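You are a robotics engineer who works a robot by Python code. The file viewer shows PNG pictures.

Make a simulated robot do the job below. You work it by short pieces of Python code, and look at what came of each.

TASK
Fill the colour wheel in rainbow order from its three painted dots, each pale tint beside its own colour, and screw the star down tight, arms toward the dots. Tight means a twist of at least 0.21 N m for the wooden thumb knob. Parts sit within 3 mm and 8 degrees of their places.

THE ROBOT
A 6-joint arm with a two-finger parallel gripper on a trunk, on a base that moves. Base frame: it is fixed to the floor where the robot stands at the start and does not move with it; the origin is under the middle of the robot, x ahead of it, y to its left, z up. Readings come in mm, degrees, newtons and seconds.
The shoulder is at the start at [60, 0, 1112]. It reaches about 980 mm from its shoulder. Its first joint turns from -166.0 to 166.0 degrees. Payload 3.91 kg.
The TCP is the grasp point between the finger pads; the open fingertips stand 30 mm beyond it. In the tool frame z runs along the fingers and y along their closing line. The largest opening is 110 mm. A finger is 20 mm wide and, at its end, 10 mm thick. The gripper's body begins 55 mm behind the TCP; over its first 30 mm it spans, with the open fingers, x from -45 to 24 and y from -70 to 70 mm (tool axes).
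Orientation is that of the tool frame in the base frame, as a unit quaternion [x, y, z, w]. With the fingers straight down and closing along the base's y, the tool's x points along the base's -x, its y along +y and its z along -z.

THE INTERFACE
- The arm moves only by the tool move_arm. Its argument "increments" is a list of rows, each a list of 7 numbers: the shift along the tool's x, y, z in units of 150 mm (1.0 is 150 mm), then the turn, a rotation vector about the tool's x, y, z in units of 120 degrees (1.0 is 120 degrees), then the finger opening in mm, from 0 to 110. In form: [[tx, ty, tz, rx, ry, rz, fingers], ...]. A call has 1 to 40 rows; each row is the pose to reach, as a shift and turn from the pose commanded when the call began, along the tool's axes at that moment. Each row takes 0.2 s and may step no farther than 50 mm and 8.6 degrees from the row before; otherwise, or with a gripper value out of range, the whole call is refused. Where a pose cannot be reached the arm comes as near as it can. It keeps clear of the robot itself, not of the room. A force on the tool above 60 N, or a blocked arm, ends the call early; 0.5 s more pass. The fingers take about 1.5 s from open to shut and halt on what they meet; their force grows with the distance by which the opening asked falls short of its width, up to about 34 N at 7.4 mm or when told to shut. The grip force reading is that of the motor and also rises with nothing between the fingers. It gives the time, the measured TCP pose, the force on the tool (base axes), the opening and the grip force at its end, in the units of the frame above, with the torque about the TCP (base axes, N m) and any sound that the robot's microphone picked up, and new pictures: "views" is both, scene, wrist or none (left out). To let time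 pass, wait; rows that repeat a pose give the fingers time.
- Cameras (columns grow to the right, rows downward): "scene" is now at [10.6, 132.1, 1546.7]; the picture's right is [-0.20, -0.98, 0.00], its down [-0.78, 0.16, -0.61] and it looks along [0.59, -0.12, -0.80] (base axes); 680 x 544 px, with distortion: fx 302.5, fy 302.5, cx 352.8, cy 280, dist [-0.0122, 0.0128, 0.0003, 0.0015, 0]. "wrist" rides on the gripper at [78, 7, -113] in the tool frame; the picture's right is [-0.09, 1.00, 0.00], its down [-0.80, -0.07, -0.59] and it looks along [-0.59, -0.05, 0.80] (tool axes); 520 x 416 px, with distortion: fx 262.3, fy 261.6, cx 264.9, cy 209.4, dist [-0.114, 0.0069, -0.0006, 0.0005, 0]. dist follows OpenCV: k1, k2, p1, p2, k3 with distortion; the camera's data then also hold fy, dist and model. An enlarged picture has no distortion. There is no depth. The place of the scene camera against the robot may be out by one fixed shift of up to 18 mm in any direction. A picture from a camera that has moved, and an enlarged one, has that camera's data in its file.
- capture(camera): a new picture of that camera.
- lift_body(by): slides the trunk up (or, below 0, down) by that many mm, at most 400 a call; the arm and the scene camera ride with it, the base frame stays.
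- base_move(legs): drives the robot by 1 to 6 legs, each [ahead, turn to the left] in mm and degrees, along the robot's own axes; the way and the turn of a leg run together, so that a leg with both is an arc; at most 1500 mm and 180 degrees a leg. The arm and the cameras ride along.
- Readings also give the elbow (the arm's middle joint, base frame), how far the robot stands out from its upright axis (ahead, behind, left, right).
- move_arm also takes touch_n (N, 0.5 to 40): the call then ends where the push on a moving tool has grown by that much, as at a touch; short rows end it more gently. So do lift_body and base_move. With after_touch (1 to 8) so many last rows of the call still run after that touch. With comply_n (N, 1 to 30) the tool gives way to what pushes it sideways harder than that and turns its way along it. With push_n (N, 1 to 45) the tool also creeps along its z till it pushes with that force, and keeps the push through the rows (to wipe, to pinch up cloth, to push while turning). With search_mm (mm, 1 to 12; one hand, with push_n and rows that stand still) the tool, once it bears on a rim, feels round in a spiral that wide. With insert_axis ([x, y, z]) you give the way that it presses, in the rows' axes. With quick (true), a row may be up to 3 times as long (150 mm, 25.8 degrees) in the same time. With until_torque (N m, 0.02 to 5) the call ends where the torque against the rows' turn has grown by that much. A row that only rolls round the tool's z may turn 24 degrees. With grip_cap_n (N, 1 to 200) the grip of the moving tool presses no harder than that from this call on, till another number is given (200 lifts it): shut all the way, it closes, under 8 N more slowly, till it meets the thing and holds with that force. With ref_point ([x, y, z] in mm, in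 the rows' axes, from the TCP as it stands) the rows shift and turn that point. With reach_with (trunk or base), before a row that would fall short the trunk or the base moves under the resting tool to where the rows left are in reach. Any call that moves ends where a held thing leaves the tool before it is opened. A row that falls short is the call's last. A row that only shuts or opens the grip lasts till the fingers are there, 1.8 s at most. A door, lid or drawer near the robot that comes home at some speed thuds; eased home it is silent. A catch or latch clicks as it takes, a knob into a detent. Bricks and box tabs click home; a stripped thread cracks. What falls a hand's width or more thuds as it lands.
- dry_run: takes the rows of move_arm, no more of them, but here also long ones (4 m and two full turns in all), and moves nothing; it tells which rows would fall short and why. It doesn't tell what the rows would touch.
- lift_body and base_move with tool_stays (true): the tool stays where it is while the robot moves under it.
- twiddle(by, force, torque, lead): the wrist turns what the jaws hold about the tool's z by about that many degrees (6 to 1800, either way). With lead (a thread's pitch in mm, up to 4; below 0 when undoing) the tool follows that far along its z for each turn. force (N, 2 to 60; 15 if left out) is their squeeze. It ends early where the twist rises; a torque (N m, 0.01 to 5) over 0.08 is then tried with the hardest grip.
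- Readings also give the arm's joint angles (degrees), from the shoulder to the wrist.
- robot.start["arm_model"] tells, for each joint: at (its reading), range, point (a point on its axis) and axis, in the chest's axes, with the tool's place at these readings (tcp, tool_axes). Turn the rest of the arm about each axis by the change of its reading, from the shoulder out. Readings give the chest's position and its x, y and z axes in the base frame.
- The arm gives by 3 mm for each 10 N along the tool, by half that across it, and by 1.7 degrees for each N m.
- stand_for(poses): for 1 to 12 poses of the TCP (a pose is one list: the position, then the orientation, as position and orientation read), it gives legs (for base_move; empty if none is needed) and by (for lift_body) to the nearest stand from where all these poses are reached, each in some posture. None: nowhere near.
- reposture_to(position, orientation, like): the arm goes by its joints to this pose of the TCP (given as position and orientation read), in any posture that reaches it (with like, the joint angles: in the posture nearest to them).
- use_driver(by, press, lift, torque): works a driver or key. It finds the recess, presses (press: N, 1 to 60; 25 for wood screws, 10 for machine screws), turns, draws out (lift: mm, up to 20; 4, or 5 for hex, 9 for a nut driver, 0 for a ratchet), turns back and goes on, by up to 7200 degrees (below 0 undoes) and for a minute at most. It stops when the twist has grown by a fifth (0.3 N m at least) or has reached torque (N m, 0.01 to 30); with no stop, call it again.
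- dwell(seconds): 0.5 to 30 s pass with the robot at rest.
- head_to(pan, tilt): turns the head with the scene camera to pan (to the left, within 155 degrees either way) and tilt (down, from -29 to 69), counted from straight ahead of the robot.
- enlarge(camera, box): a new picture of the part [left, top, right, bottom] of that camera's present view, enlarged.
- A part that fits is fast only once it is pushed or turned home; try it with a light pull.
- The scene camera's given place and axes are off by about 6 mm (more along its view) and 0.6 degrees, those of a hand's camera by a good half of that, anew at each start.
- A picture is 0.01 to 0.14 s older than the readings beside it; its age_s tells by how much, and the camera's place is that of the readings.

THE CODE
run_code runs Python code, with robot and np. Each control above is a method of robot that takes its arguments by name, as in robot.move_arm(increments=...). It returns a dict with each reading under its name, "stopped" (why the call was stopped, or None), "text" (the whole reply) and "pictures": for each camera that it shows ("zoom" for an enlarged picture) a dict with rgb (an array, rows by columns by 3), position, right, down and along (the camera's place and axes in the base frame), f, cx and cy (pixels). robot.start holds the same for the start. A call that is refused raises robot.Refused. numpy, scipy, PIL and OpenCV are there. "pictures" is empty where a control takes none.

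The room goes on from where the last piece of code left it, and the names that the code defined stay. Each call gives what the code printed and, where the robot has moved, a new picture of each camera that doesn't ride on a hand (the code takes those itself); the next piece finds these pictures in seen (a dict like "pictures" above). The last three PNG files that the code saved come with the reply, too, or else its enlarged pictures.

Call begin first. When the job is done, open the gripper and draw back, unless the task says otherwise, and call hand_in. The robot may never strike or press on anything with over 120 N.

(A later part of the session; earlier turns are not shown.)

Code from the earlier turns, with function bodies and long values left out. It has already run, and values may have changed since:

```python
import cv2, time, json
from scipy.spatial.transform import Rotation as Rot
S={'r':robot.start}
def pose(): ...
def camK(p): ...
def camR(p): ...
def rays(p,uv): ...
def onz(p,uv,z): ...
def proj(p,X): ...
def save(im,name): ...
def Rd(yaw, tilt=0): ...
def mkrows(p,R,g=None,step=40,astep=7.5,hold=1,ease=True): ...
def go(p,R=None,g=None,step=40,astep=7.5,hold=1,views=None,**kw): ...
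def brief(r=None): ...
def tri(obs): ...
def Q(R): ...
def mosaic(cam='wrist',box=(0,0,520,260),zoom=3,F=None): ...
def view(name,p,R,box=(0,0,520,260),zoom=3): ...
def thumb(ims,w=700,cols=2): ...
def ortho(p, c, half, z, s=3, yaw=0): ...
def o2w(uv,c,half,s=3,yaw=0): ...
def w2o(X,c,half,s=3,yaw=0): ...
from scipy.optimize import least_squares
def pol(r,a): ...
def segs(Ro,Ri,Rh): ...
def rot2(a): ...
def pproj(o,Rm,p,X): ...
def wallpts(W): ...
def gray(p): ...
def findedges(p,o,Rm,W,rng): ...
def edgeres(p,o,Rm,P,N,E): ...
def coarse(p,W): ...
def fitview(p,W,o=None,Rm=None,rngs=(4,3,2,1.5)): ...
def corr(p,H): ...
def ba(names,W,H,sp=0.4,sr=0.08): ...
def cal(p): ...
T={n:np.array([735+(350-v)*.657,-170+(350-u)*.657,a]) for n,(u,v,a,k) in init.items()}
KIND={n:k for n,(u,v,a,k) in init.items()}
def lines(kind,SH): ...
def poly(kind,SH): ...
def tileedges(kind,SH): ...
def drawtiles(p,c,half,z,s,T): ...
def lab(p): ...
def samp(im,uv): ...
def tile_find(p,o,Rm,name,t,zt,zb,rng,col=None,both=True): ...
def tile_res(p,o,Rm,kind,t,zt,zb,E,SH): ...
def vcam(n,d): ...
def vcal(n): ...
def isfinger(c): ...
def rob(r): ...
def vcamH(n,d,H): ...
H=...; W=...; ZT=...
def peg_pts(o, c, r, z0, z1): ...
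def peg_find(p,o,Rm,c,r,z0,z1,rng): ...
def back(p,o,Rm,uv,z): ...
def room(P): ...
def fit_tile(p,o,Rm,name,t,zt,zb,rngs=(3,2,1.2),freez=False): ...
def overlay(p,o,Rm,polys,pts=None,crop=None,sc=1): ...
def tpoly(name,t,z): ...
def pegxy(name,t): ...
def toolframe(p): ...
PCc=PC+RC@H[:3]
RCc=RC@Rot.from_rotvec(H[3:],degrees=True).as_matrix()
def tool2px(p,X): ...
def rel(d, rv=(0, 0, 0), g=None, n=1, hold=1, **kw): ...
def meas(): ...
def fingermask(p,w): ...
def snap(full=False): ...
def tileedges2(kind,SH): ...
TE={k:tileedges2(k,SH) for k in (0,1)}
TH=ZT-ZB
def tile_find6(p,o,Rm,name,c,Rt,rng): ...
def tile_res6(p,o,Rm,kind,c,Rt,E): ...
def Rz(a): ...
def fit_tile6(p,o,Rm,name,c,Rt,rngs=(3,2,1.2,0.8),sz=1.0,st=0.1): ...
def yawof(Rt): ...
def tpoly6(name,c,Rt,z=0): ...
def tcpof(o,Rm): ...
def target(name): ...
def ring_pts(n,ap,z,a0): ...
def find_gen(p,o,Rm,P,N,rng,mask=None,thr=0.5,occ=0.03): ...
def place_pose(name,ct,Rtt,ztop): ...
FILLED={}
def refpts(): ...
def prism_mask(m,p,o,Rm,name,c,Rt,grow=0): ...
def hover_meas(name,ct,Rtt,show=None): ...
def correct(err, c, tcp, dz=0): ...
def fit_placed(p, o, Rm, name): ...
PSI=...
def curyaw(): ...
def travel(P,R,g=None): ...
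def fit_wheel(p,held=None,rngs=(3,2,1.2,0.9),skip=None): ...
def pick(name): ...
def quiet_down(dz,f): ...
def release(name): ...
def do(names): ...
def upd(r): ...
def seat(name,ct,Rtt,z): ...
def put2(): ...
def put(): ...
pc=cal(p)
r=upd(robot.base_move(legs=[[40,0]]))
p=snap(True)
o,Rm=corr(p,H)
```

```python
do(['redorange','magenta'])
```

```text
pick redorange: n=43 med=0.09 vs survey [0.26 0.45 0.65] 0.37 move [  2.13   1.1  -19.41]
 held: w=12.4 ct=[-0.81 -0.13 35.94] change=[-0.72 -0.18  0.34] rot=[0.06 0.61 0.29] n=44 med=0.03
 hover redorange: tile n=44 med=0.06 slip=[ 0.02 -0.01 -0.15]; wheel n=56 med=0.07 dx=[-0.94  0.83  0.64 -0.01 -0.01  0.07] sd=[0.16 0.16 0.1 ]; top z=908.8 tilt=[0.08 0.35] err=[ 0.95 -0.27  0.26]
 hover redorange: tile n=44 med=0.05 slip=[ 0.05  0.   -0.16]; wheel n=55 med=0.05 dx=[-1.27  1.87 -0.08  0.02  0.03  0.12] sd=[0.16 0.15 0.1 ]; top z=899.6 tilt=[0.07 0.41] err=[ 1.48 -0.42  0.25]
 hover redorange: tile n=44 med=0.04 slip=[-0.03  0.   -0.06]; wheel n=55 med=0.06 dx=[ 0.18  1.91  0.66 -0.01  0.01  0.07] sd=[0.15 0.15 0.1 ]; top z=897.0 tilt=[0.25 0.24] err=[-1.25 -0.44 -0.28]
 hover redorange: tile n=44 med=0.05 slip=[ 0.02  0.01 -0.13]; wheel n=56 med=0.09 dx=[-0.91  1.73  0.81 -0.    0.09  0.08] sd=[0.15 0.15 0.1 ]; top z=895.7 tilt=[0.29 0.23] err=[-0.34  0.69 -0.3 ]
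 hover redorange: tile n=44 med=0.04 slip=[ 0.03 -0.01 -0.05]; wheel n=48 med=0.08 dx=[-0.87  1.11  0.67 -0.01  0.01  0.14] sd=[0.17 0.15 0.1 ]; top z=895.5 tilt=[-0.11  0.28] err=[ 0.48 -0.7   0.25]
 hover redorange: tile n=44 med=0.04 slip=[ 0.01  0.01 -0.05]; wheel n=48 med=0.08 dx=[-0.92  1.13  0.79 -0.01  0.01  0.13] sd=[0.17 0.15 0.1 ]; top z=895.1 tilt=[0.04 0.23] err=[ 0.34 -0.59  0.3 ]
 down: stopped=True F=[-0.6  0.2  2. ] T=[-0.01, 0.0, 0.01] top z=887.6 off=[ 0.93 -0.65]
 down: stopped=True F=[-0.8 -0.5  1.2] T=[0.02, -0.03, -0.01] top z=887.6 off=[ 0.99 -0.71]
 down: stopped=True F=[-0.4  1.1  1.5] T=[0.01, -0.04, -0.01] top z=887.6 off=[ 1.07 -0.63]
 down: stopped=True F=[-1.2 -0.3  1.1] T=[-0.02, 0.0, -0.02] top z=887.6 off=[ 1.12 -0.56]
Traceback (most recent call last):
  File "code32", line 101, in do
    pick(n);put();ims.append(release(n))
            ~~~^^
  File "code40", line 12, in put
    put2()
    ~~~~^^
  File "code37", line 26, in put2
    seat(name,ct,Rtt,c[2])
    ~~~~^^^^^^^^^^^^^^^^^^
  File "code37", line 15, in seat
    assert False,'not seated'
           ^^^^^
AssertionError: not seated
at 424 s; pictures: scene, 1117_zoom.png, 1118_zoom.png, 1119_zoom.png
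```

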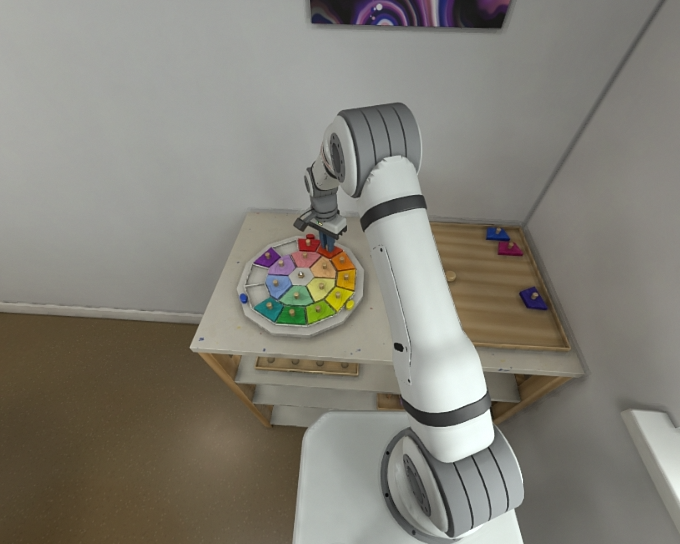

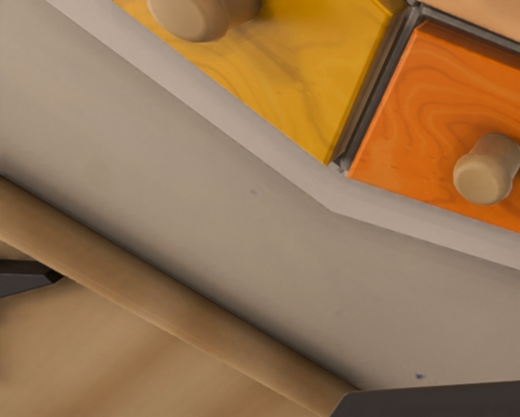

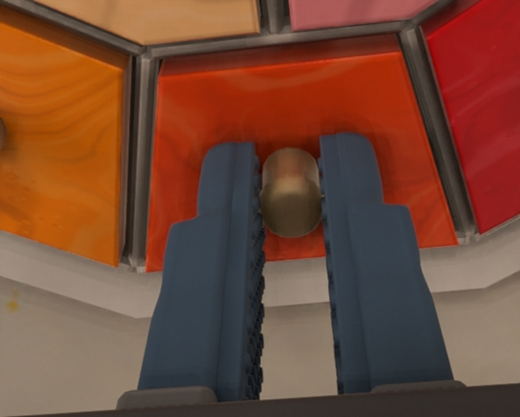

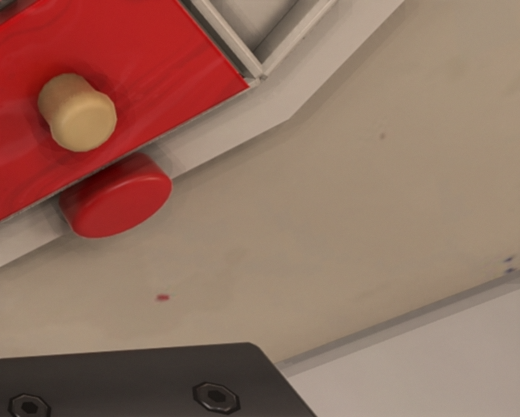

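```python
def seat(name,ct,Rtt,z):
    for k in range(4):
        r=quiet_down(884-z,5 if k==0 else 6)
        p=snap(True);S['p']=p
        o,Rm,E,res,x,sd=fit_wheel(p,(name,ct,Rtt));tcp,Rtool=tcpof(o,Rm);c=tcp+Rtool@ct;z0=z;z=c[2]
        F=np.array(r.get('mean force',r['contact_force']))
        print(f' down: stopped={bool(r["stopped"])} F={F} T={r["ft_torque"]} top z={c[2]:.1f} off={(c[:2]-target(name)[:2]).round(2)}')
        if z<887.5 or (z<888.2 and abs(z-z0)<0.25): return
        assert z<892.5,'on a rim'
        F=np.array(upd(robot.dwell(seconds=0.5))['mean force'])
        d=F[:2]*0.25;n=np.linalg.norm(d)
        if n>0.8:d*=0.8/n
        rel(np.r_[d,0],hold=0)
    assert False,'not seated'
save(release('redorange'),'b.png')
do(['magenta'])
```

```text
placed redorange: off=[ 1.26 -0.46  0.08] n=36 med=0.12 wheel n=50 dx=[-1.45  0.53 -0.06 -0.02  0.02  0.01]
pick magenta: n=49 med=0.02 vs survey [ 1.39  0.18 -0.72] -0.04 move [ -0.65   0.45 -19.22]
 held: w=12.7 ct=[ 0.34 -0.18 35.83] change=[ 0.3  -0.49  0.23] rot=[-0.14  0.05  0.02] n=47 med=0.01
 hover magenta: tile n=47 med=0.03 slip=[ 0.06 -0.04 -0.33]; wheel n=55 med=0.10 dx=[-0.26 -1.33 -1.37  0.08  0.07 -0.03] sd=[0.14 0.22 0.22]; top z=909.2 tilt=[-0.13 -0.  ] err=[-0.15  1.32  0.21]
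 hover magenta: tile n=47 med=0.03 slip=[ 0.13 -0.02 -0.4 ]; wheel n=54 med=0.10 dx=[ 0.16 -0.25 -0.71  0.07 -0.01 -0.09] sd=[0.14 0.22 0.22]; top z=901.0 tilt=[-0.09  0.08] err=[-0.18  0.62  0.32]
 hover magenta: tile n=47 med=0.02 slip=[ 0.04 -0.01 -0.15]; wheel n=53 med=0.10 dx=[ 0.68 -0.32  1.17  0.08  0.05 -0.14] sd=[0.15 0.22 0.23]; top z=896.8 tilt=[-0.15  0.12] err=[ 0.73 -0.52 -0.21]
 hover magenta: tile n=47 med=0.02 slip=[ 0.01  0.02 -0.03]; wheel n=44 med=0.10 dx=[ 0.02 -0.65 -0.06  0.1   0.14  0.01] sd=[0.16 0.24 0.29]; top z=895.6 tilt=[-0.13 -0.02] err=[-1.08  0.25 -0.26]
 hover magenta: tile n=47 med=0.01 slip=[-0.02 -0.02 -0.02]; wheel n=53 med=0.14 dx=[ 0.25 -0.53  0.94  0.07 -0.01 -0.16] sd=[0.15 0.23 0.23]; top z=895.7 tilt=[-0.23  0.1 ] err=[ 1.23  0.35 -0.15]
 hover magenta: tile n=47 med=0.02 slip=[-0.    0.01  0.02]; wheel n=43 med=0.09 dx=[ 1.02 -0.35 -0.49  0.08  0.13 -0.07] sd=[0.16 0.24 0.28]; top z=894.8 tilt=[-0.16 -0.  ] err=[-0.17 -0.07  0.19]
 down: stopped=True F=[-0.33 -0.02  4.43] T=[0.02, -0.04, -0.01] top z=886.2 off=[-0.02  0.4 ]
 placed magenta: off=[-0.04  0.03 -0.31] n=33 med=0.05 wheel n=52 dx=[-0.63 -0.02 -0.46  0.09  0.12 -0.02]
at 452 s; pictures: scene, b.png, a.png
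```

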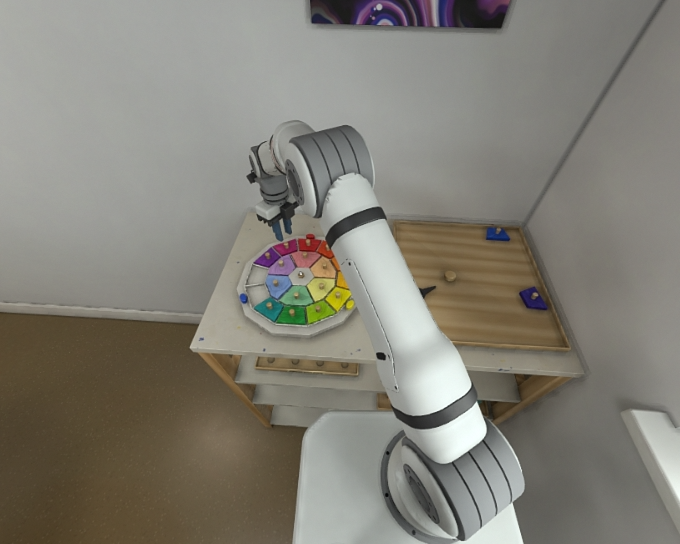

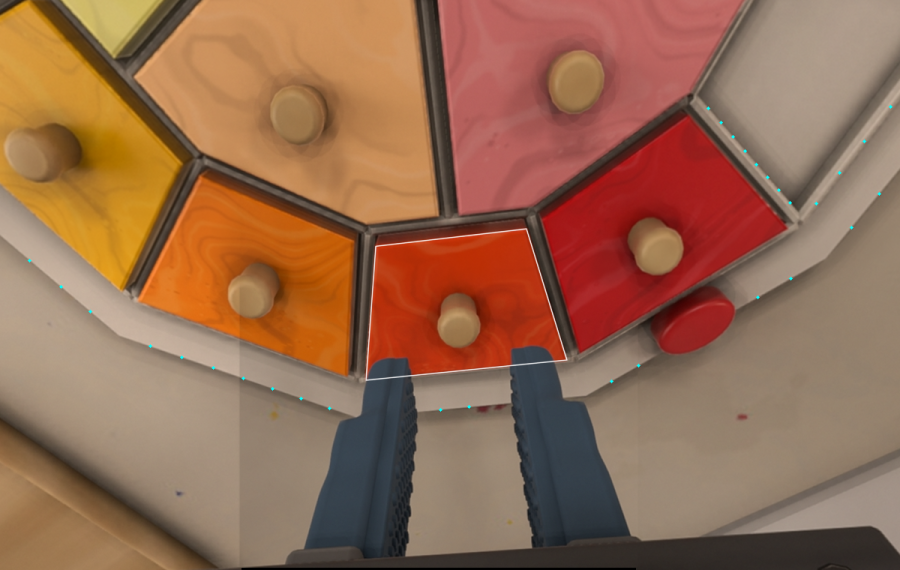

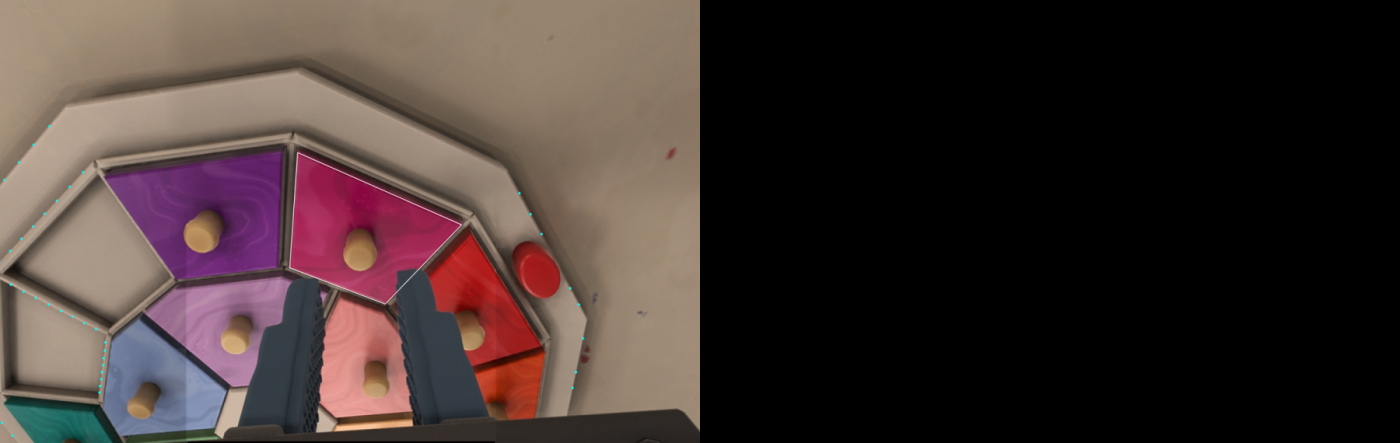

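```python
rel([0,0,985-pose()[0][2]],hold=0,n=2)
travel([850,-260,985],Rd(-3.6),g=30)
do(['blue','indigo'])
```

```text
pick blue: n=47 med=0.01 vs survey [ 0.57  1.21 -0.5 ] 0.15 move [  0.36   1.19 -20.19]
 held: w=12.1 ct=[ 0.07 -0.08 36.04] change=[ 0.02 -0.31  0.44] rot=[-0.06  0.33  0.07] n=44 med=0.02
 hover blue: tile n=43 med=0.04 slip=[-0.13 -0.12  0.02]; wheel n=48 med=0.07 dx=[ 0.76  1.24  0.11  0.03 -0.01 -0.06] sd=[0.24 0.14 0.14]; top z=909.9 tilt=[ 0.14 -0.1 ] err=[-0.6   0.18 -0.27]
 hover blue: tile n=43 med=0.02 slip=[-0.12 -0.13  0.  ]; wheel n=45 med=0.07 dx=[ 0.87  0.7   0.51  0.03 -0.02 -0.05] sd=[0.24 0.14 0.15]; top z=899.5 tilt=[ 0.15 -0.05] err=[-0.24  0.08  0.19]
 down: stopped=True F=[-0.9 -0.8 -0.4] T=[0.03, 0.02, 0.0] top z=890.9 off=[0.71 0.59]
 down: stopped=True F=[-3.  0. -1.] T=[-0.03, 0.1, -0.02] top z=889.1 off=[0.11 0.04]
 down: stopped=False F=[0.21 0.58 3.09] T=[-0.01, 0.02, 0.0] top z=885.9 off=[0.83 0.46]
 placed blue: off=[0.68 0.76 0.04] n=31 med=0.04 wheel n=47 dx=[ 1.48  1.19  0.13  0.03 -0.03 -0.03]
pick indigo: n=45 med=0.05 vs survey [-0.88 -0.98 -1.02] -0.18 move [  1.    -0.92 -21.63]
 held: w=12.7 ct=[-0.73 -0.54 36.75] change=[-0.86 -0.48  1.15] rot=[ 0.3  -0.31 -0.17] n=42 med=0.04
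 hover indigo: tile n=41 med=0.06 slip=[ 0.41  0.53 -0.43]; wheel n=34 med=0.10 dx=[-0.76 -1.17 -0.39  0.11 -0.13  0.17] sd=[0.23 0.15 0.13]; top z=909.4 tilt=[ 0.23 -0.22] err=[ 0.99  2.37 -0.29]
 hover indigo: tile n=42 med=0.05 slip=[ 0.11 -0.01 -0.07]; wheel n=36 med=0.09 dx=[ 0.37 -1.52  1.62  0.13 -0.05  0.05] sd=[0.21 0.14 0.12]; top z=899.3 tilt=[ 0.04 -0.23] err=[-0.13 -0.54  0.39]
 down: stopped=False F=[0.42 0.06 2.69] T=[0.01, -0.04, 0.0] top z=885.9 off=[-0.1   0.07]
 placed indigo: off=[-0.24  0.05  0.1 ] n=20 med=0.01 wheel n=29 dx=[ 0.11 -1.49  0.6   0.1  -0.06  0.13]
at 508 s; pictures: scene, a.png
```

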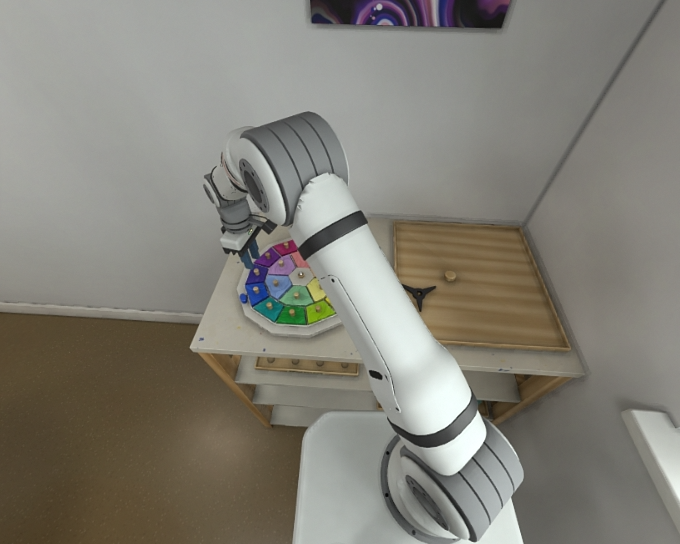

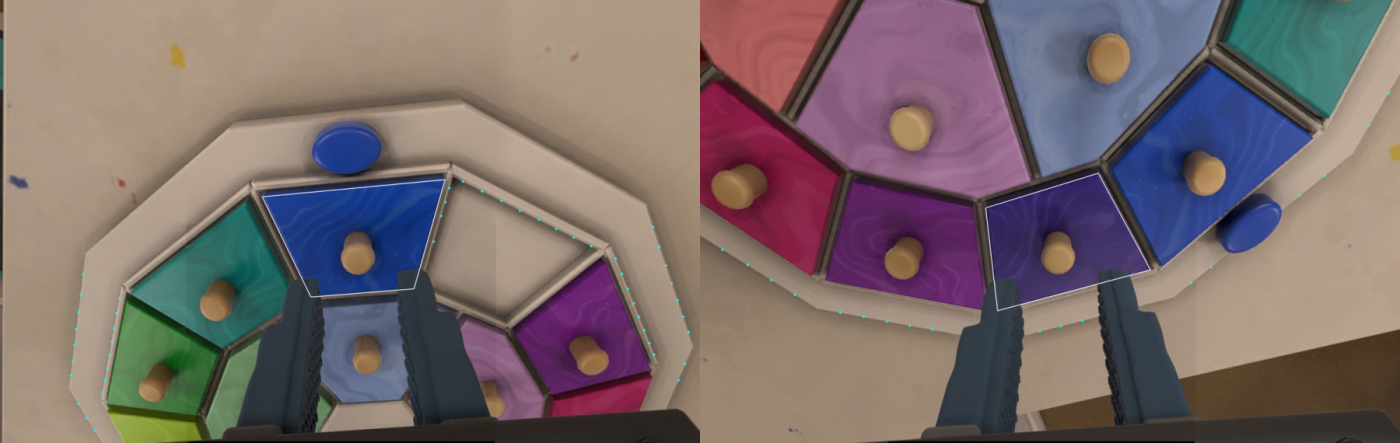

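```python
def zoomat(X,halfpx=45):
    w=robot.capture(camera='wrist')['pictures']['wrist']
    u,v=proj(cal(w),X)[0]
    b=[u-halfpx,v-halfpx*0.8,u+halfpx,v+halfpx*0.8]
    sh=np.array([max(0,-b[0])-max(0,b[2]-520),max(0,-b[1])-max(0,b[3]-416)]);b=np.array(b)+np.r_[sh,sh]
    z=dict(robot.enlarge(camera='wrist',box=[float(x) for x in b])['pictures']['zoom']);z['tcp']=np.array(S['r']['position'])
    z['w']=S['r']['grip_width'];z['mask']=fingermask(z,z['w'])
    return z
rel([0,0,985-pose()[0][2]],hold=0,n=2)
HV={}
for nm,P,R in (('h0',[740,274,960],Rd(76,0)),('h1',[790,274,970],Rd(-3.6,5)),('h2',[690,276,965],Rd(-3.6,-25))):
    travel(np.r_[P[:2],990],R,g=90);go(P,R,hold=3)
    p=snap(True);o,Rm,E,res,x,sd=fit_wheel(p);print(nm,len(E),x.round(2),sd.round(2))
    z=zoomat([W[0],W[1],897]);HV[nm]=(z,o,Rm)
save(thumb([HV[k][0]['rgb'] for k in HV],700,2),'a.png')
```

```text
h0 31 [ 0.62 -0.62  0.05 -0.01  0.06  0.04] [0.21 0.15 0.08 0.06 0.06 0.05]
h1 33 [-0.48  0.07 -0.86  0.01 -0.08 -0.06] [0.28 0.3  0.1  0.07 0.07 0.1 ]
h2 33 [-0.43  1.75 -0.6  -0.01  0.15 -0.07] [0.12 0.15 0.08 0.04 0.04 0.05]
at 518 s; pictures: scene, a.png
```

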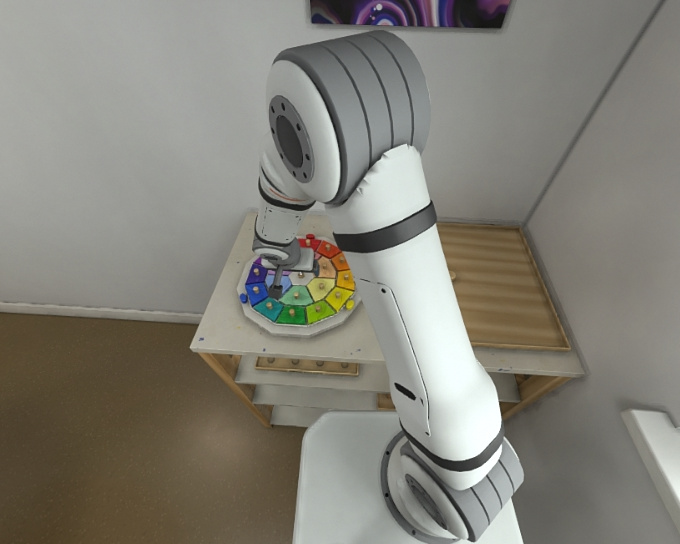

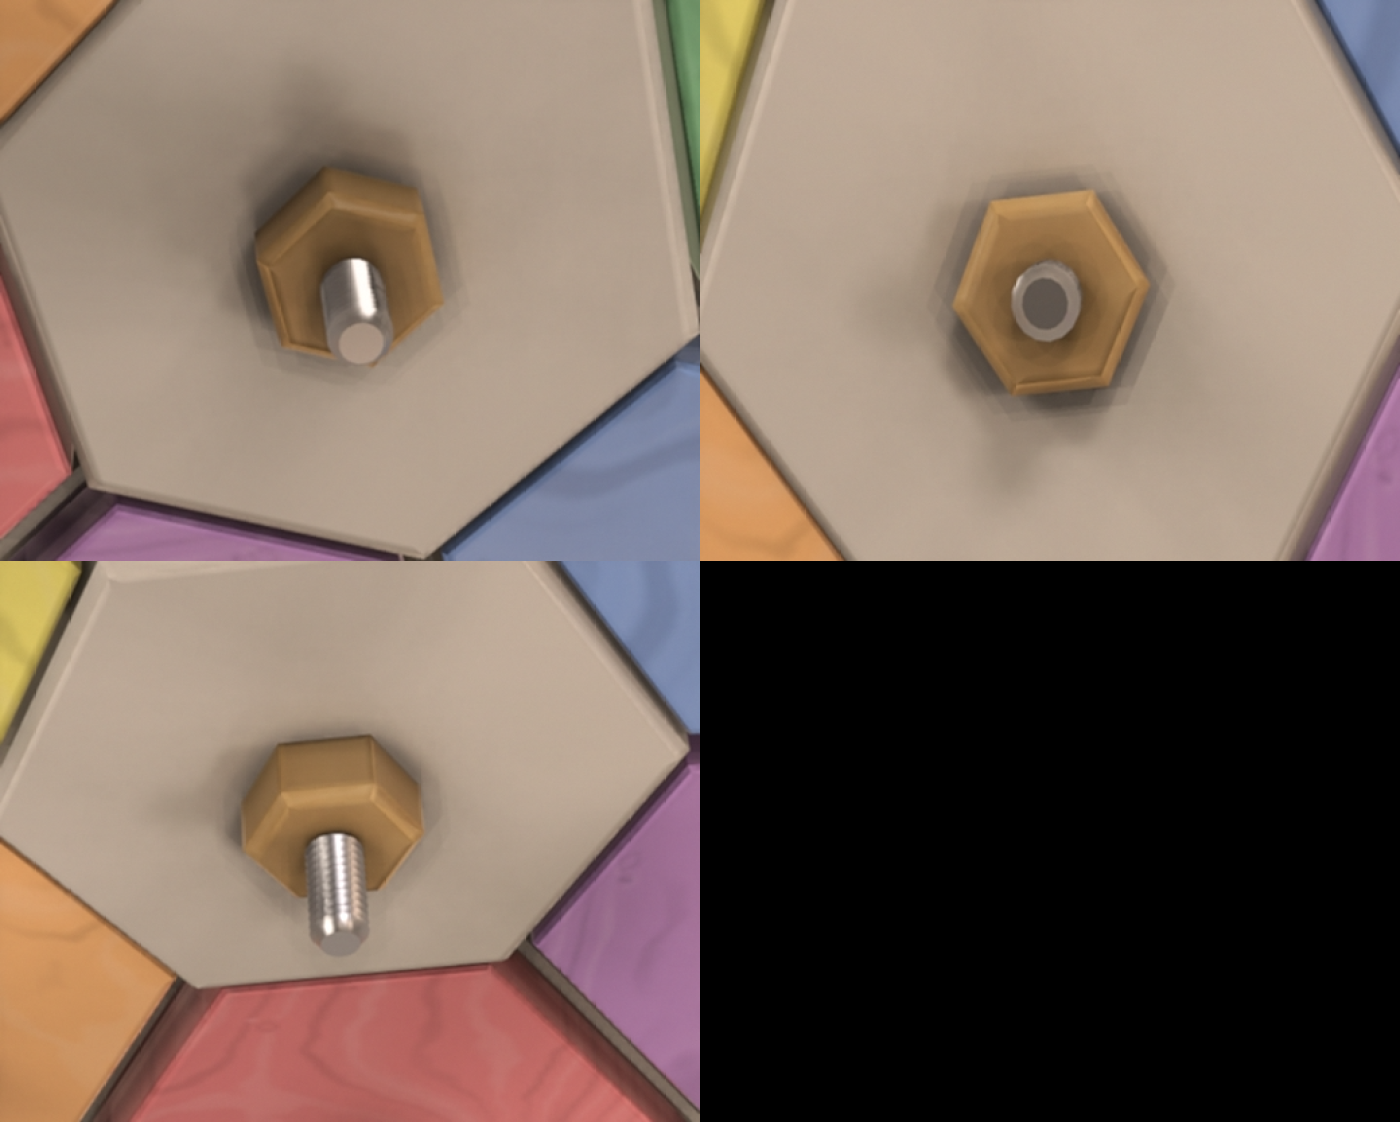

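```python
def vw(k):
    z,o,Rm=HV[k];q=dict(z);q['position']=o;q['right'],q['down'],q['along']=Rm.T;return q
s_=520/700
def px(u,v): return ((u+.5)*s_-.5,(v+.5)*s_-.5)
print('stud top',tri([(vw('h0'),px(360,342)),(vw('h1'),px(1045-700,302)),(vw('h2'),px(341,941-561))]))
print('post top corner (near left)',tri([(vw('h1'),px(1001-700,212)),(vw('h2'),px(288,808-561))]))
print('post shoulder',tri([(vw('h1'),px(992-700,200)),(vw('h2'),px(281,791-561))]))
print('post foot',tri([(vw('h1'),px(992-700,200)),(vw('h2'),px(279,745-561))]))
Pq=onz(vw('h1'),[px(u-700,v) for u,v in [(992,200),(1092,190),(1148,285),(1109,386),(1012,395),(954,304)]],894)[:,:2]
print(Pq.mean(0),np.linalg.norm(Pq-Pq.mean(0),axis=1),np.degrees(np.arctan2(*(Pq-Pq.mean(0)).T[::-1])))
print('stud dia',np.linalg.norm(np.diff(onz(vw('h1'),[px(1011-700,302),px(1081-700,300)],908),axis=0)))
go([700,200,1000],Rd(-3.6))
for nm,P,R in (('s0',[690,-55,945],Rd(-3.6,0)),('s1',[750,-55,950],Rd(-3.6,5)),('s2',[655,-55,945],Rd(-3.6,-25))):
    go(np.r_[P[:2],975],R,g=90);go(P,R,hold=3)
    z=zoomat([684,-57,870],85);HV[nm]=(z,*corr(z,H))
for nm,P,R in (('k0',[750,-150,940],Rd(-3.6,0)),('k1',[810,-150,945],Rd(-3.6,5)),('k2',[715,-150,935],Rd(-3.6,-30))):
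    go(np.r_[P[:2],965],R,g=90);go(P,R,hold=3)
    z=zoomat([745,-150,870],45);HV[nm]=(z,*corr(z,H))
save(thumb([HV[k][0]['rgb'] for k in ('s0','s1','s2')],700,2),'a.png')
save(thumb([HV[k][0]['rgb'] for k in ('k0','k1','k2')],700,2),'b.png')
```

```text
stud top (array([726.3153, 274.4011, 907.4807]), [0.31, 0.34, 0.14])
post top corner (near left) (array([718.9197, 270.9846, 896.304 ]), [0.05, 0.05])
post shoulder (array([717.895 , 270.393 , 894.9577]), [0.07, 0.07])
post foot (array([717.9035, 270.2242, 888.9773]), [0.29, 0.29])
[726.147  274.2602] [9.1734 9.1489 8.9877 9.2733 9.1992 9.0645] [-154.1647  146.4321   86.2856   26.3532  -33.7153  -94.2018]
stud dia 6.019357481562358
at 534 s; pictures: scene, a.png, b.png
```

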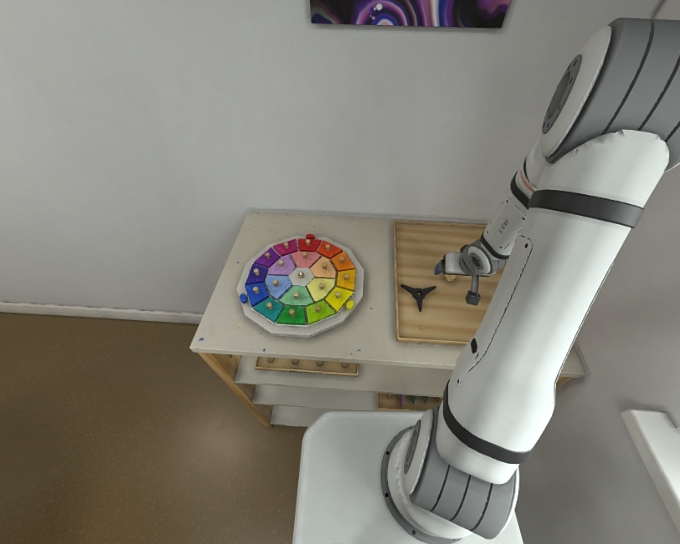

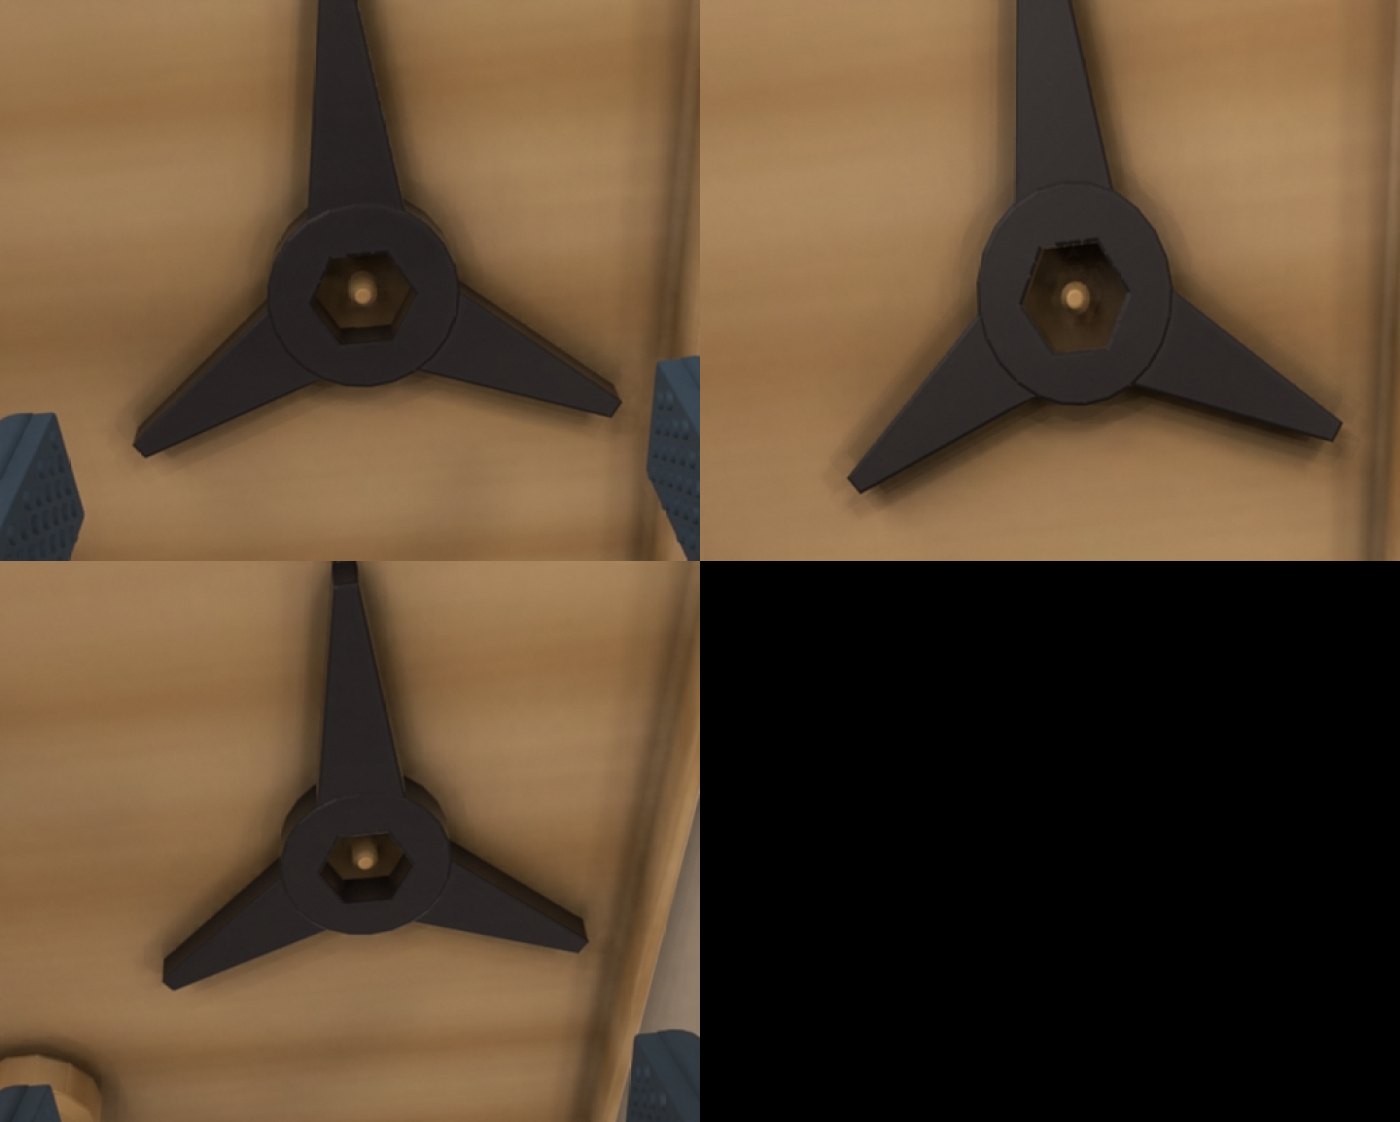

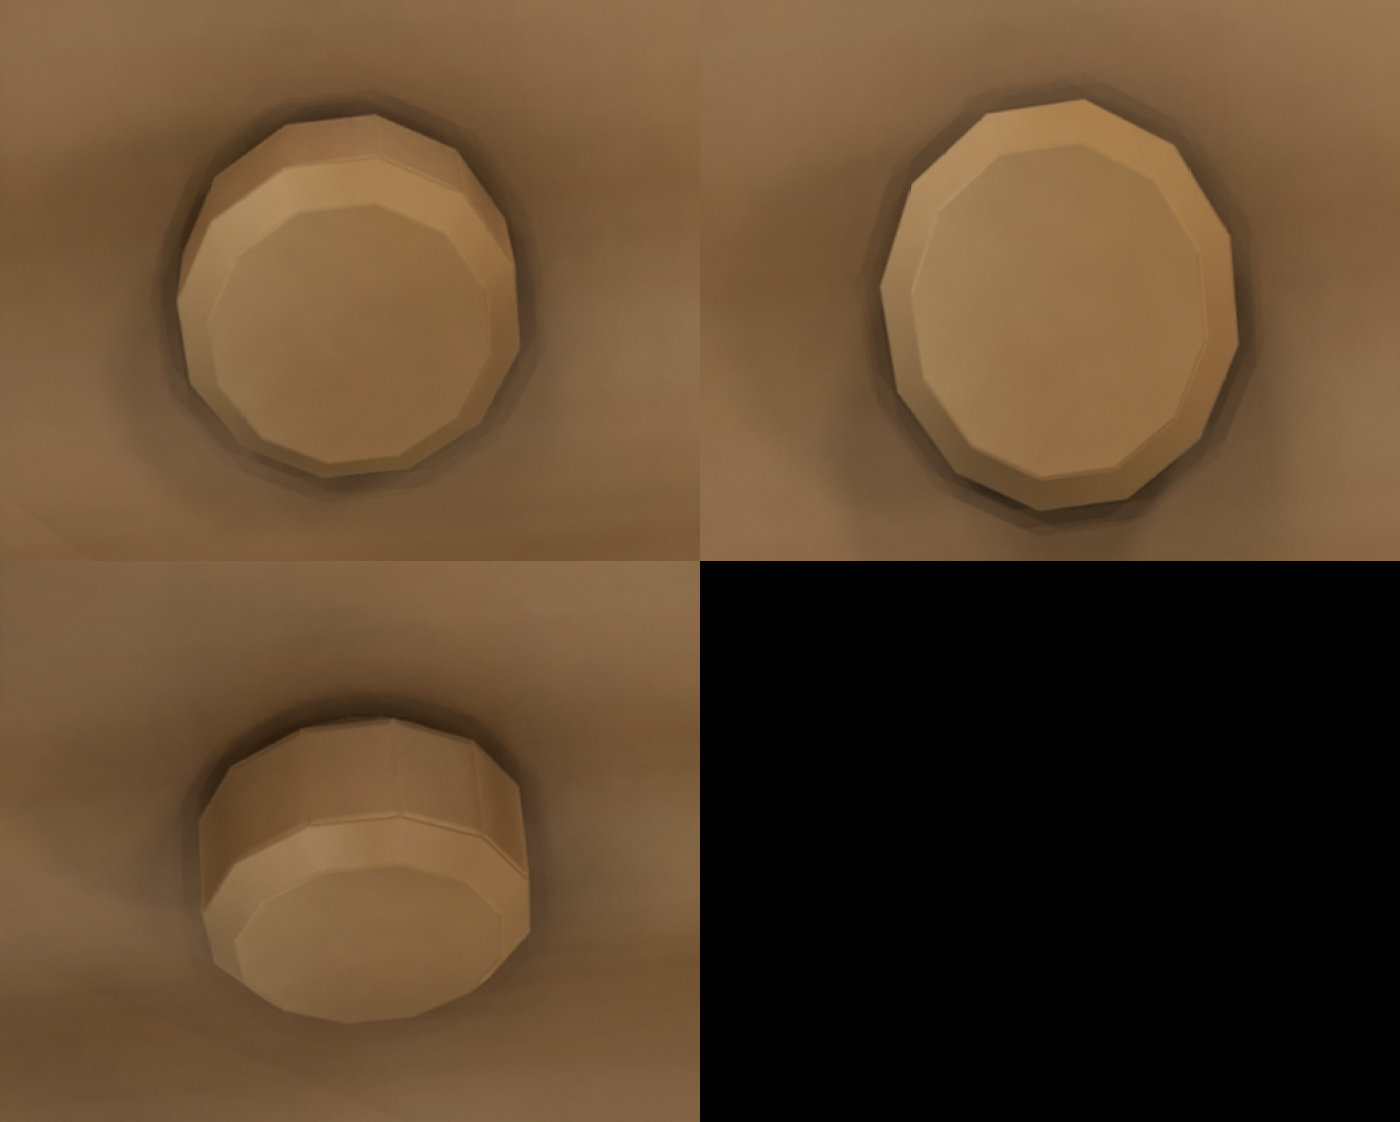

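```python
def t3(*a): 
    X,r=tri([(vw(k),px(u%700,v if v<561 else v-561)) for k,u,v in a]);return X.round(2),r
print('star tip R',t3(('s0',621,403),('s1',1342,424),('s2',588,942)))
print('star tip R foot',t3(('s0',614,385),('s1',1342,424),('s2',583,920)))
print('star tip L',t3(('s0',146,457),('s1',860,493),('s2',174,990)))
print('hex corner',t3(('s0',393,342),('s1',1110,348),('s2',392,898)))
print('pin top',t3(('s0',363,295),('s1',1074,297),('s2',365,862)))
for z in (871,872):
    Pq=onz(vw('s1'),[px(u-700,v) for u,v in [(1039,248),(1099,238),(1130,293),(1110,348),(1054,354),(1021,301)]],z)[:,:2];cS=Pq.mean(0)
    print(cS,np.linalg.norm(Pq-cS,axis=1).round(2),np.degrees(np.arctan2(*(Pq-cS).T[::-1])).round(1))
    Pq=onz(vw('s1'),[px(u-700,v) for u,v in [(1342,424),(1334,441),(860,493),(848,478),(1171,292),(1133,384),(1037,396),(978,318),(1016,198),(1112,189),(1075,404),(1075,182)]],z)[:,:2]
    print(np.linalg.norm(Pq-cS,axis=1).round(2),np.degrees(np.arctan2(*(Pq-cS).T[::-1])).round(1))
print('knob top',t3(('k0',376,204),('k1',1081,143),('k2',395,866)))
print('knob shoulder',t3(('k0',379,157),('k1',1085,99),('k2',401,815)))
print('knob foot',t3(('k0',376,114),('k1',1085,99),('k2',392,720)))
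Pq=onz(vw('k1'),[px(u-700,v) for u,v in [(986,114),(1085,99),(1174,145),(1230,236),(1239,344),(1201,438),(1128,498),(1040,511),(957,473),(897,392),(880,287),(912,183)]],875)[:,:2];cK=Pq.mean(0)
print(cK,np.linalg.norm(Pq-cK,axis=1).round(2),np.degrees(np.arctan2(*(Pq-cK).T[::-1])).round(1))
```

```text
star tip R (array([713.64,  -7.05, 873.41]), [0.8, 0.23, 0.57])
star tip R foot (array([714.97,  -6.09, 864.51]), [1.34, 1.12, 0.41])
star tip L (array([ 710.82, -102.09,  873.31]), [0.52, 0.5, 0.13])
hex corner (array([693.76, -49.21, 872.99]), [0.98, 0.8, 0.19])
pin top (array([684.58, -53.92, 871.45]), [0.6, 0.37, 0.24])
[684.8341 -53.3288] [10.   10.14  9.91 10.27 10.01  9.95] [-149.9  145.6   85.    28.4  -34.   -96.7]
[55.4  55.62 55.63 55.56 17.32 17.77 17.96 18.24 18.13 17.58 17.68 17.33] [  58.    54.7  -61.6  -65.2   83.6   27.5  -34.5  -89.4 -155.6  148.8  -10.6  170. ]
[684.8061 -53.291 ] [ 9.95 10.09  9.86 10.21  9.95  9.89] [-149.9  145.6   85.    28.4  -34.   -96.7]
[55.11 55.33 55.34 55.27 17.23 17.68 17.87 18.15 18.04 17.49 17.59 17.24] [  58.    54.7  -61.6  -65.2   83.6   27.5  -34.5  -89.4 -155.6  148.8  -10.6  170. ]
knob top (array([ 734.05, -145.51,  880.81]), [0.99, 0.55, 0.5])
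knob shoulder (array([ 730.99, -144.62,  877.77]), [1.03, 0.47, 0.64])
knob foot (array([ 730.5 , -144.64,  867.58]), [0.84, 0.33, 0.59])
[ 746.6855 -149.3252] [16.24 16.22 16.19 16.19 16.26 16.24 16.19 16.26 16.23 16.31 16.28 16.28] [-167.1  162.4  132.6  102.6   72.5   42.9   12.8  -17.2  -47.1  -77.5 -107.3 -137.6]
at 534 s; pictures: none, as the robot has not moved
```

```python
def star_edges(q):
    hw,b,Rh,ap=q[:4];P=[];N=[]
    for k in range(3):
        R2=rot2(120*k)
        for sg in (1,-1):
            n=np.array([-b,sg]);n/=np.linalg.norm(n)
            for x in np.linspace(21,51,11): P.append(R2@[x,sg*(hw+b*(x-35))]);N.append(R2@n)
        for a in np.linspace(42,78,5): P.append(R2@pol(Rh,a));N.append(R2@pol(1,a))
    for k in range(6):
        for t in (-2.5,0,2.5): P.append(pol(ap,60*k)+pol(t,60*k+90));N.append(-pol(1,60*k))
    return np.array(P),np.array(N)
KIND['star']=2;SQ=np.array([4.9,-0.17,17.3,8.5]);THK={0:TH,1:TH,2:9.0}
TH0=TH
def with_th(kind,f,*a,**k):
    global TH
    TH=THK[kind]
    try: return f(*a,**k)
    finally: TH=TH0
TE[2]=star_edges(SQ)
def fit_star(p,o,Rm,c,Rt,**k): return with_th(2,fit_tile6,p,o,Rm,'star',c,Rt,**k)
go([700,-100,985],Rd(-30,0),g=90)
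cs=np.array([684.8,-53.4,873.]);Rs=Rz(-63.5)
P=cs+Rs@[9,0,0]
go(np.r_[P[:2],935],Rd(-63.5),g=48,hold=4);brief()
p=snap();HV['s3']=(p,*corr(p,H))
FS={k:(cs,Rs) for k in ('s0','s1','s2','s3')}
for it in range(3):
    ES={}
    for k in FS:
        z,o,Rm=HV[k];c,Rt,E,res=fit_star(z,o,Rm,*FS[k],sz=0.7,rngs=(2.5,1.5,1) if it==0 else (1,));FS[k]=(c,Rt);ES[k]=E
    def f(x):
        TE[2]=star_edges(x[:4]);THK[2]=x[4];R=[]
        for j,k in enumerate(FS):
            d=x[5+4*j:9+4*j];c,Rt=FS[k]
            R+=[rob(with_th(2,tile_res6,*HV[k],2,c+d[:3],Rz(d[3])@Rt,ES[k])/0.1),(c+d[:3]-cs)/0.8]
        return np.concatenate(R)
    s=least_squares(f,np.r_[SQ,THK[2],np.zeros(16)]);f(s.x);SQ=s.x[:4]
    for j,k in enumerate(FS):
        d=s.x[5+4*j:9+4*j];FS[k]=(FS[k][0]+d[:3],Rz(d[3])@FS[k][1])
    print(s.x[:5],s.fun.std(),[(FS[k][0].round(1).tolist(),round(yawof(FS[k][1]),2),len(ES[k])) for k in FS])
def spoly(c,Rt):
    hw,b,Rh,ap=SQ;P=[]
    for k in range(3):
        R2=rot2(120*k)
        P+=[R2@[15.3,-(hw+b*(15.3-35))],R2@[55,-(hw+b*20)],R2@[55,hw+b*20],R2@[15.3,hw+b*(15.3-35)]]+[R2@pol(Rh,a) for a in (40,50,60,70,80)]
    Hx=[pol(ap/np.cos(np.pi/6),30+60*k) for k in range(6)]
    return [(np.c_[np.array(Q_),np.zeros(len(Q_))]@Rt.T+c,(255,255,255)) for Q_ in (P,Hx)]
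save(overlay(*HV['s3'],spoly(*FS['s3']),ES['s3'][:,1:3]),'a.png')
```

```text
t 538.0 pos [688.5 -59.6 935.6] rpy [  0.19   0.12 -63.6 ] F [1.1, -0.5, -0.1] T [0.01, 0.01, -0.02] w 48.4 gf 0.0 J [7.7, 29.3, 0.0, 120.9, 0.2, 29.8, 55.8] stop None
[ 5.1614 -0.1675 17.5199  8.5487  7.9658] 0.9490026299035009 [([684.5, -54.6, 873.7], np.float64(-63.39), 94), ([684.8, -53.5, 874.0], np.float64(-63.37), 90), ([685.9, -53.8, 872.2], np.float64(-63.52), 97), ([683.2, -53.6, 873.6], np.float64(-63.44), 95)]
[ 5.1647 -0.1674 17.5247  8.5506  7.9366] 0.9544959178858023 [([684.5, -54.6, 873.7], np.float64(-63.38), 94), ([684.8, -53.5, 873.9], np.float64(-63.36), 90), ([685.9, -53.8, 872.3], np.float64(-63.52), 97), ([683.2, -53.6, 873.6], np.float64(-63.43), 95)]
[ 5.1642 -0.1675 17.5248  8.5542  7.9409] 0.9483979037812679 [([684.5, -54.6, 873.7], np.float64(-63.38), 94), ([684.8, -53.5, 873.9], np.float64(-63.36), 90), ([685.9, -53.8, 872.3], np.float64(-63.52), 97), ([683.2, -53.6, 873.6], np.float64(-63.42), 95)]
at 538 s; pictures: scene, a.png
```

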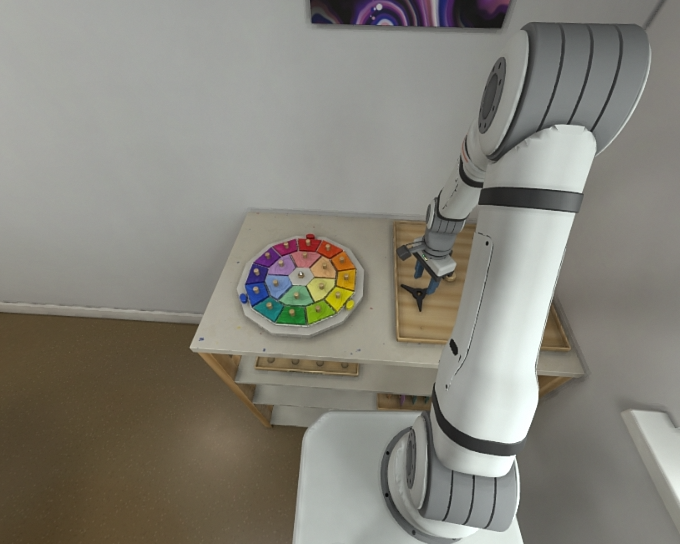

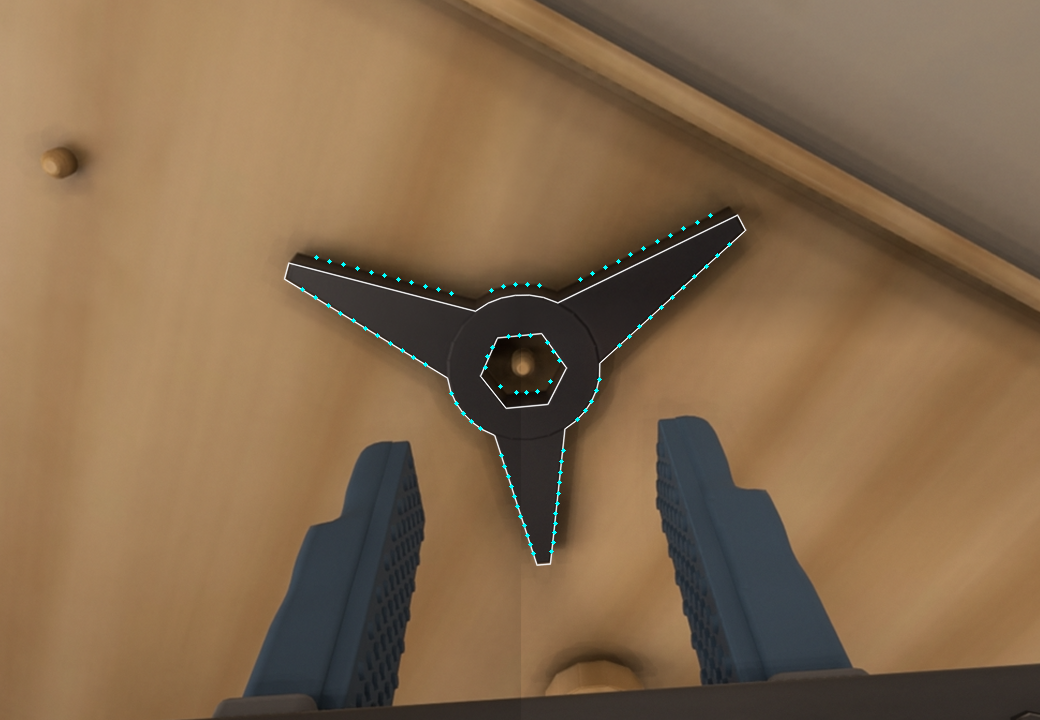

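```python
c,Rt=FS['s3'];tcp,Rtool=tcpof(*HV['s3'][1:])
P=c+Rt@[9,0,0];d=np.r_[P[:2]-tcp[:2],c[2]+40-tcp[2]];print(d)
rel(d,g=56,n=3,hold=2)
def star_meas(c,Rt,show=None):
    p=snap();o,Rm=corr(p,H);c,Rt,E,res=fit_star(p,o,Rm,c,Rt,sz=1)
    tcp,Rtool=tcpof(o,Rm);ct=Rtool.T@(c-tcp);Rtt=Rtool.T@Rt
    print('star in tool',ct.round(2),Rot.from_matrix(Rtt).as_euler('xyz',degrees=True).round(2),len(E),np.median(np.abs(res)).round(2))
    if show: save(overlay(p,o,Rm,spoly(c,Rt),E[:,1:3]),show)
    return c,Rt,ct,Rtt,Rtool
c,Rt,ct,Rtt,Rtool=star_meas(c,Rt)
d=Rtool@np.array([ct[0]-9,ct[1],0]);print(d)
if np.linalg.norm(d)>0.6: rel(np.r_[d[:2],-1])
r=quiet_down(-19,4);brief()
c,Rt,ct,Rtt,Rtool=star_meas(c,Rt,'a.png')
```

```text
[ -1.5597  -0.9246 -21.9407]
star in tool [ 7.92 -0.52 39.87] [-179.98    0.2   179.77] 97 0.04
[ 0.0107 -1.1992 -0.0012]
t 542.4 pos [688.7 -62.2 895.3] rpy [  0.    0.  -63.6] F [0.9, 0.0, 0.9] T [-0.04, 0.01, 0.0] w 56.6 gf 0.1 J [8.0, 34.2, 0.0, 121.2, 0.1, 24.6, 55.6] stop stopped in row 11: the force on the tool changed by as much as was asked; the commanded pose now lies on the row's line, as far along as the tool got
star in tool [ 9.77 -0.3  23.91] [-179.95    0.12  179.79] 97 0.05
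at 542 s; pictures: scene, a.png
```

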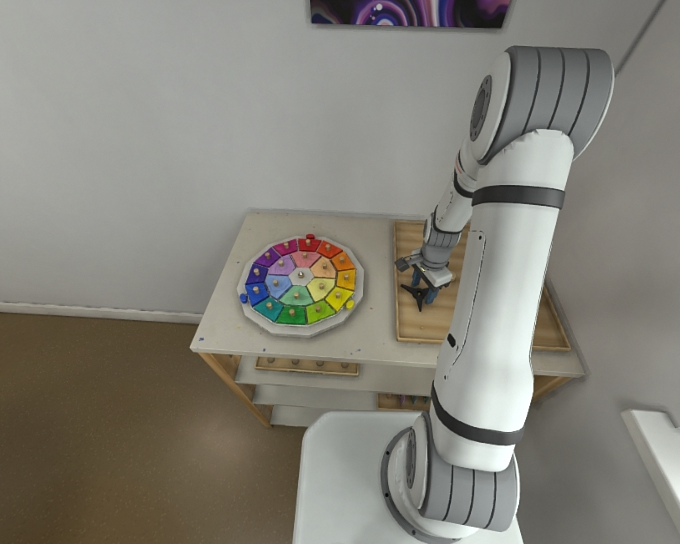

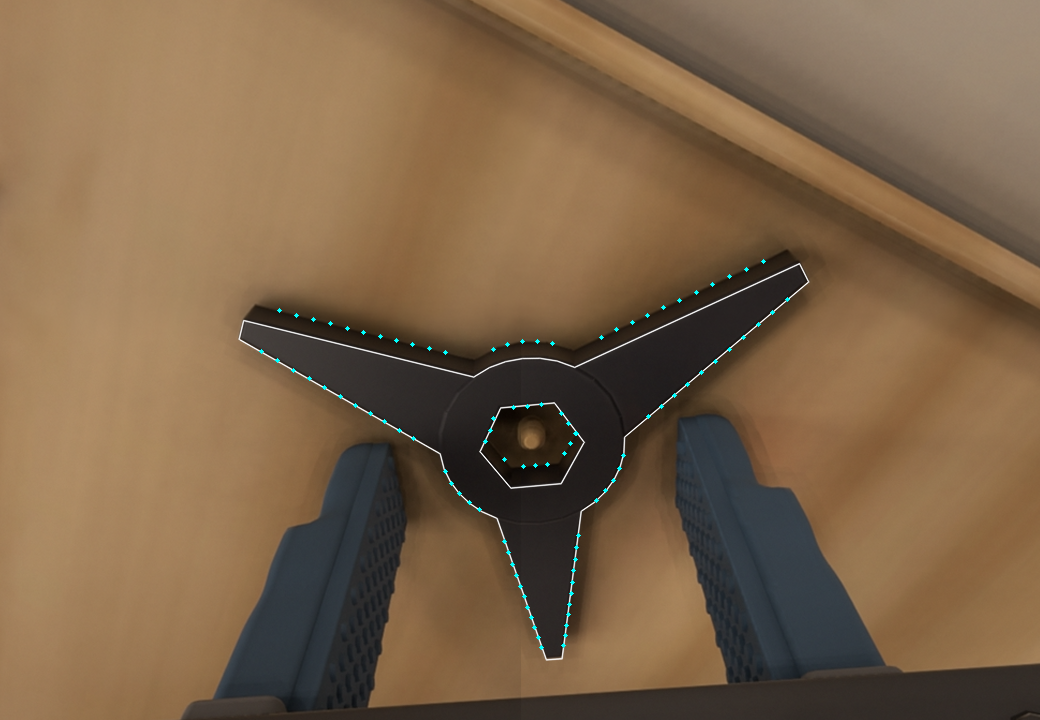

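```python
rel(Rtool@np.array([1.1,-0.2,0])+[0,0,1.3])
c,Rt,ct,Rtt,Rtool=star_meas(c,Rt)
r=rel([0,0,0],g=0,hold=2,grip_cap_n=30);brief()
c,Rt,ct,Rtt,Rtool=star_meas(c,Rt,'a.png')
assert 32<r['grip_width']<38
rel([0,0,12],n=4,hold=0)
r=rel([0,0,35],n=3,hold=2);brief()
p=snap();ct,Rtt,E,res=fit_star(p,PCc,RCc,ct,Rtt,sz=1,st=1)
print(ct.round(2),Rot.from_matrix(Rtt).as_euler('xyz',degrees=True).round(2),len(E),np.median(np.abs(res)).round(2))
save(overlay(p,PCc,RCc,spoly(ct,Rtt),E[:,1:3]),'b.png')
```

```text
star in tool [ 8.69  0.61 25.24] [-179.91    0.19  179.76] 98 0.05
t 545.1 pos [687.4 -61.9 898. ] rpy [  0.16  -0.04 -63.76] F [1.7, -1.7, 0.4] T [-0.09, -0.08, 0.0] w 16.1 gf 25.8 J [8.0, 33.9, 0.0, 121.4, 0.1, 24.6, 55.7] stop None
star in tool [10.62  1.37 25.75] [-179.82    0.16 -179.64] 14 0.11
Traceback (most recent call last):
  File "code53", line 6, in <module>
    assert 32<r['grip_width']<38
           ^^^^^^^^^^^^^^^^^^^^^
AssertionError
at 545 s; pictures: scene, a.png
```

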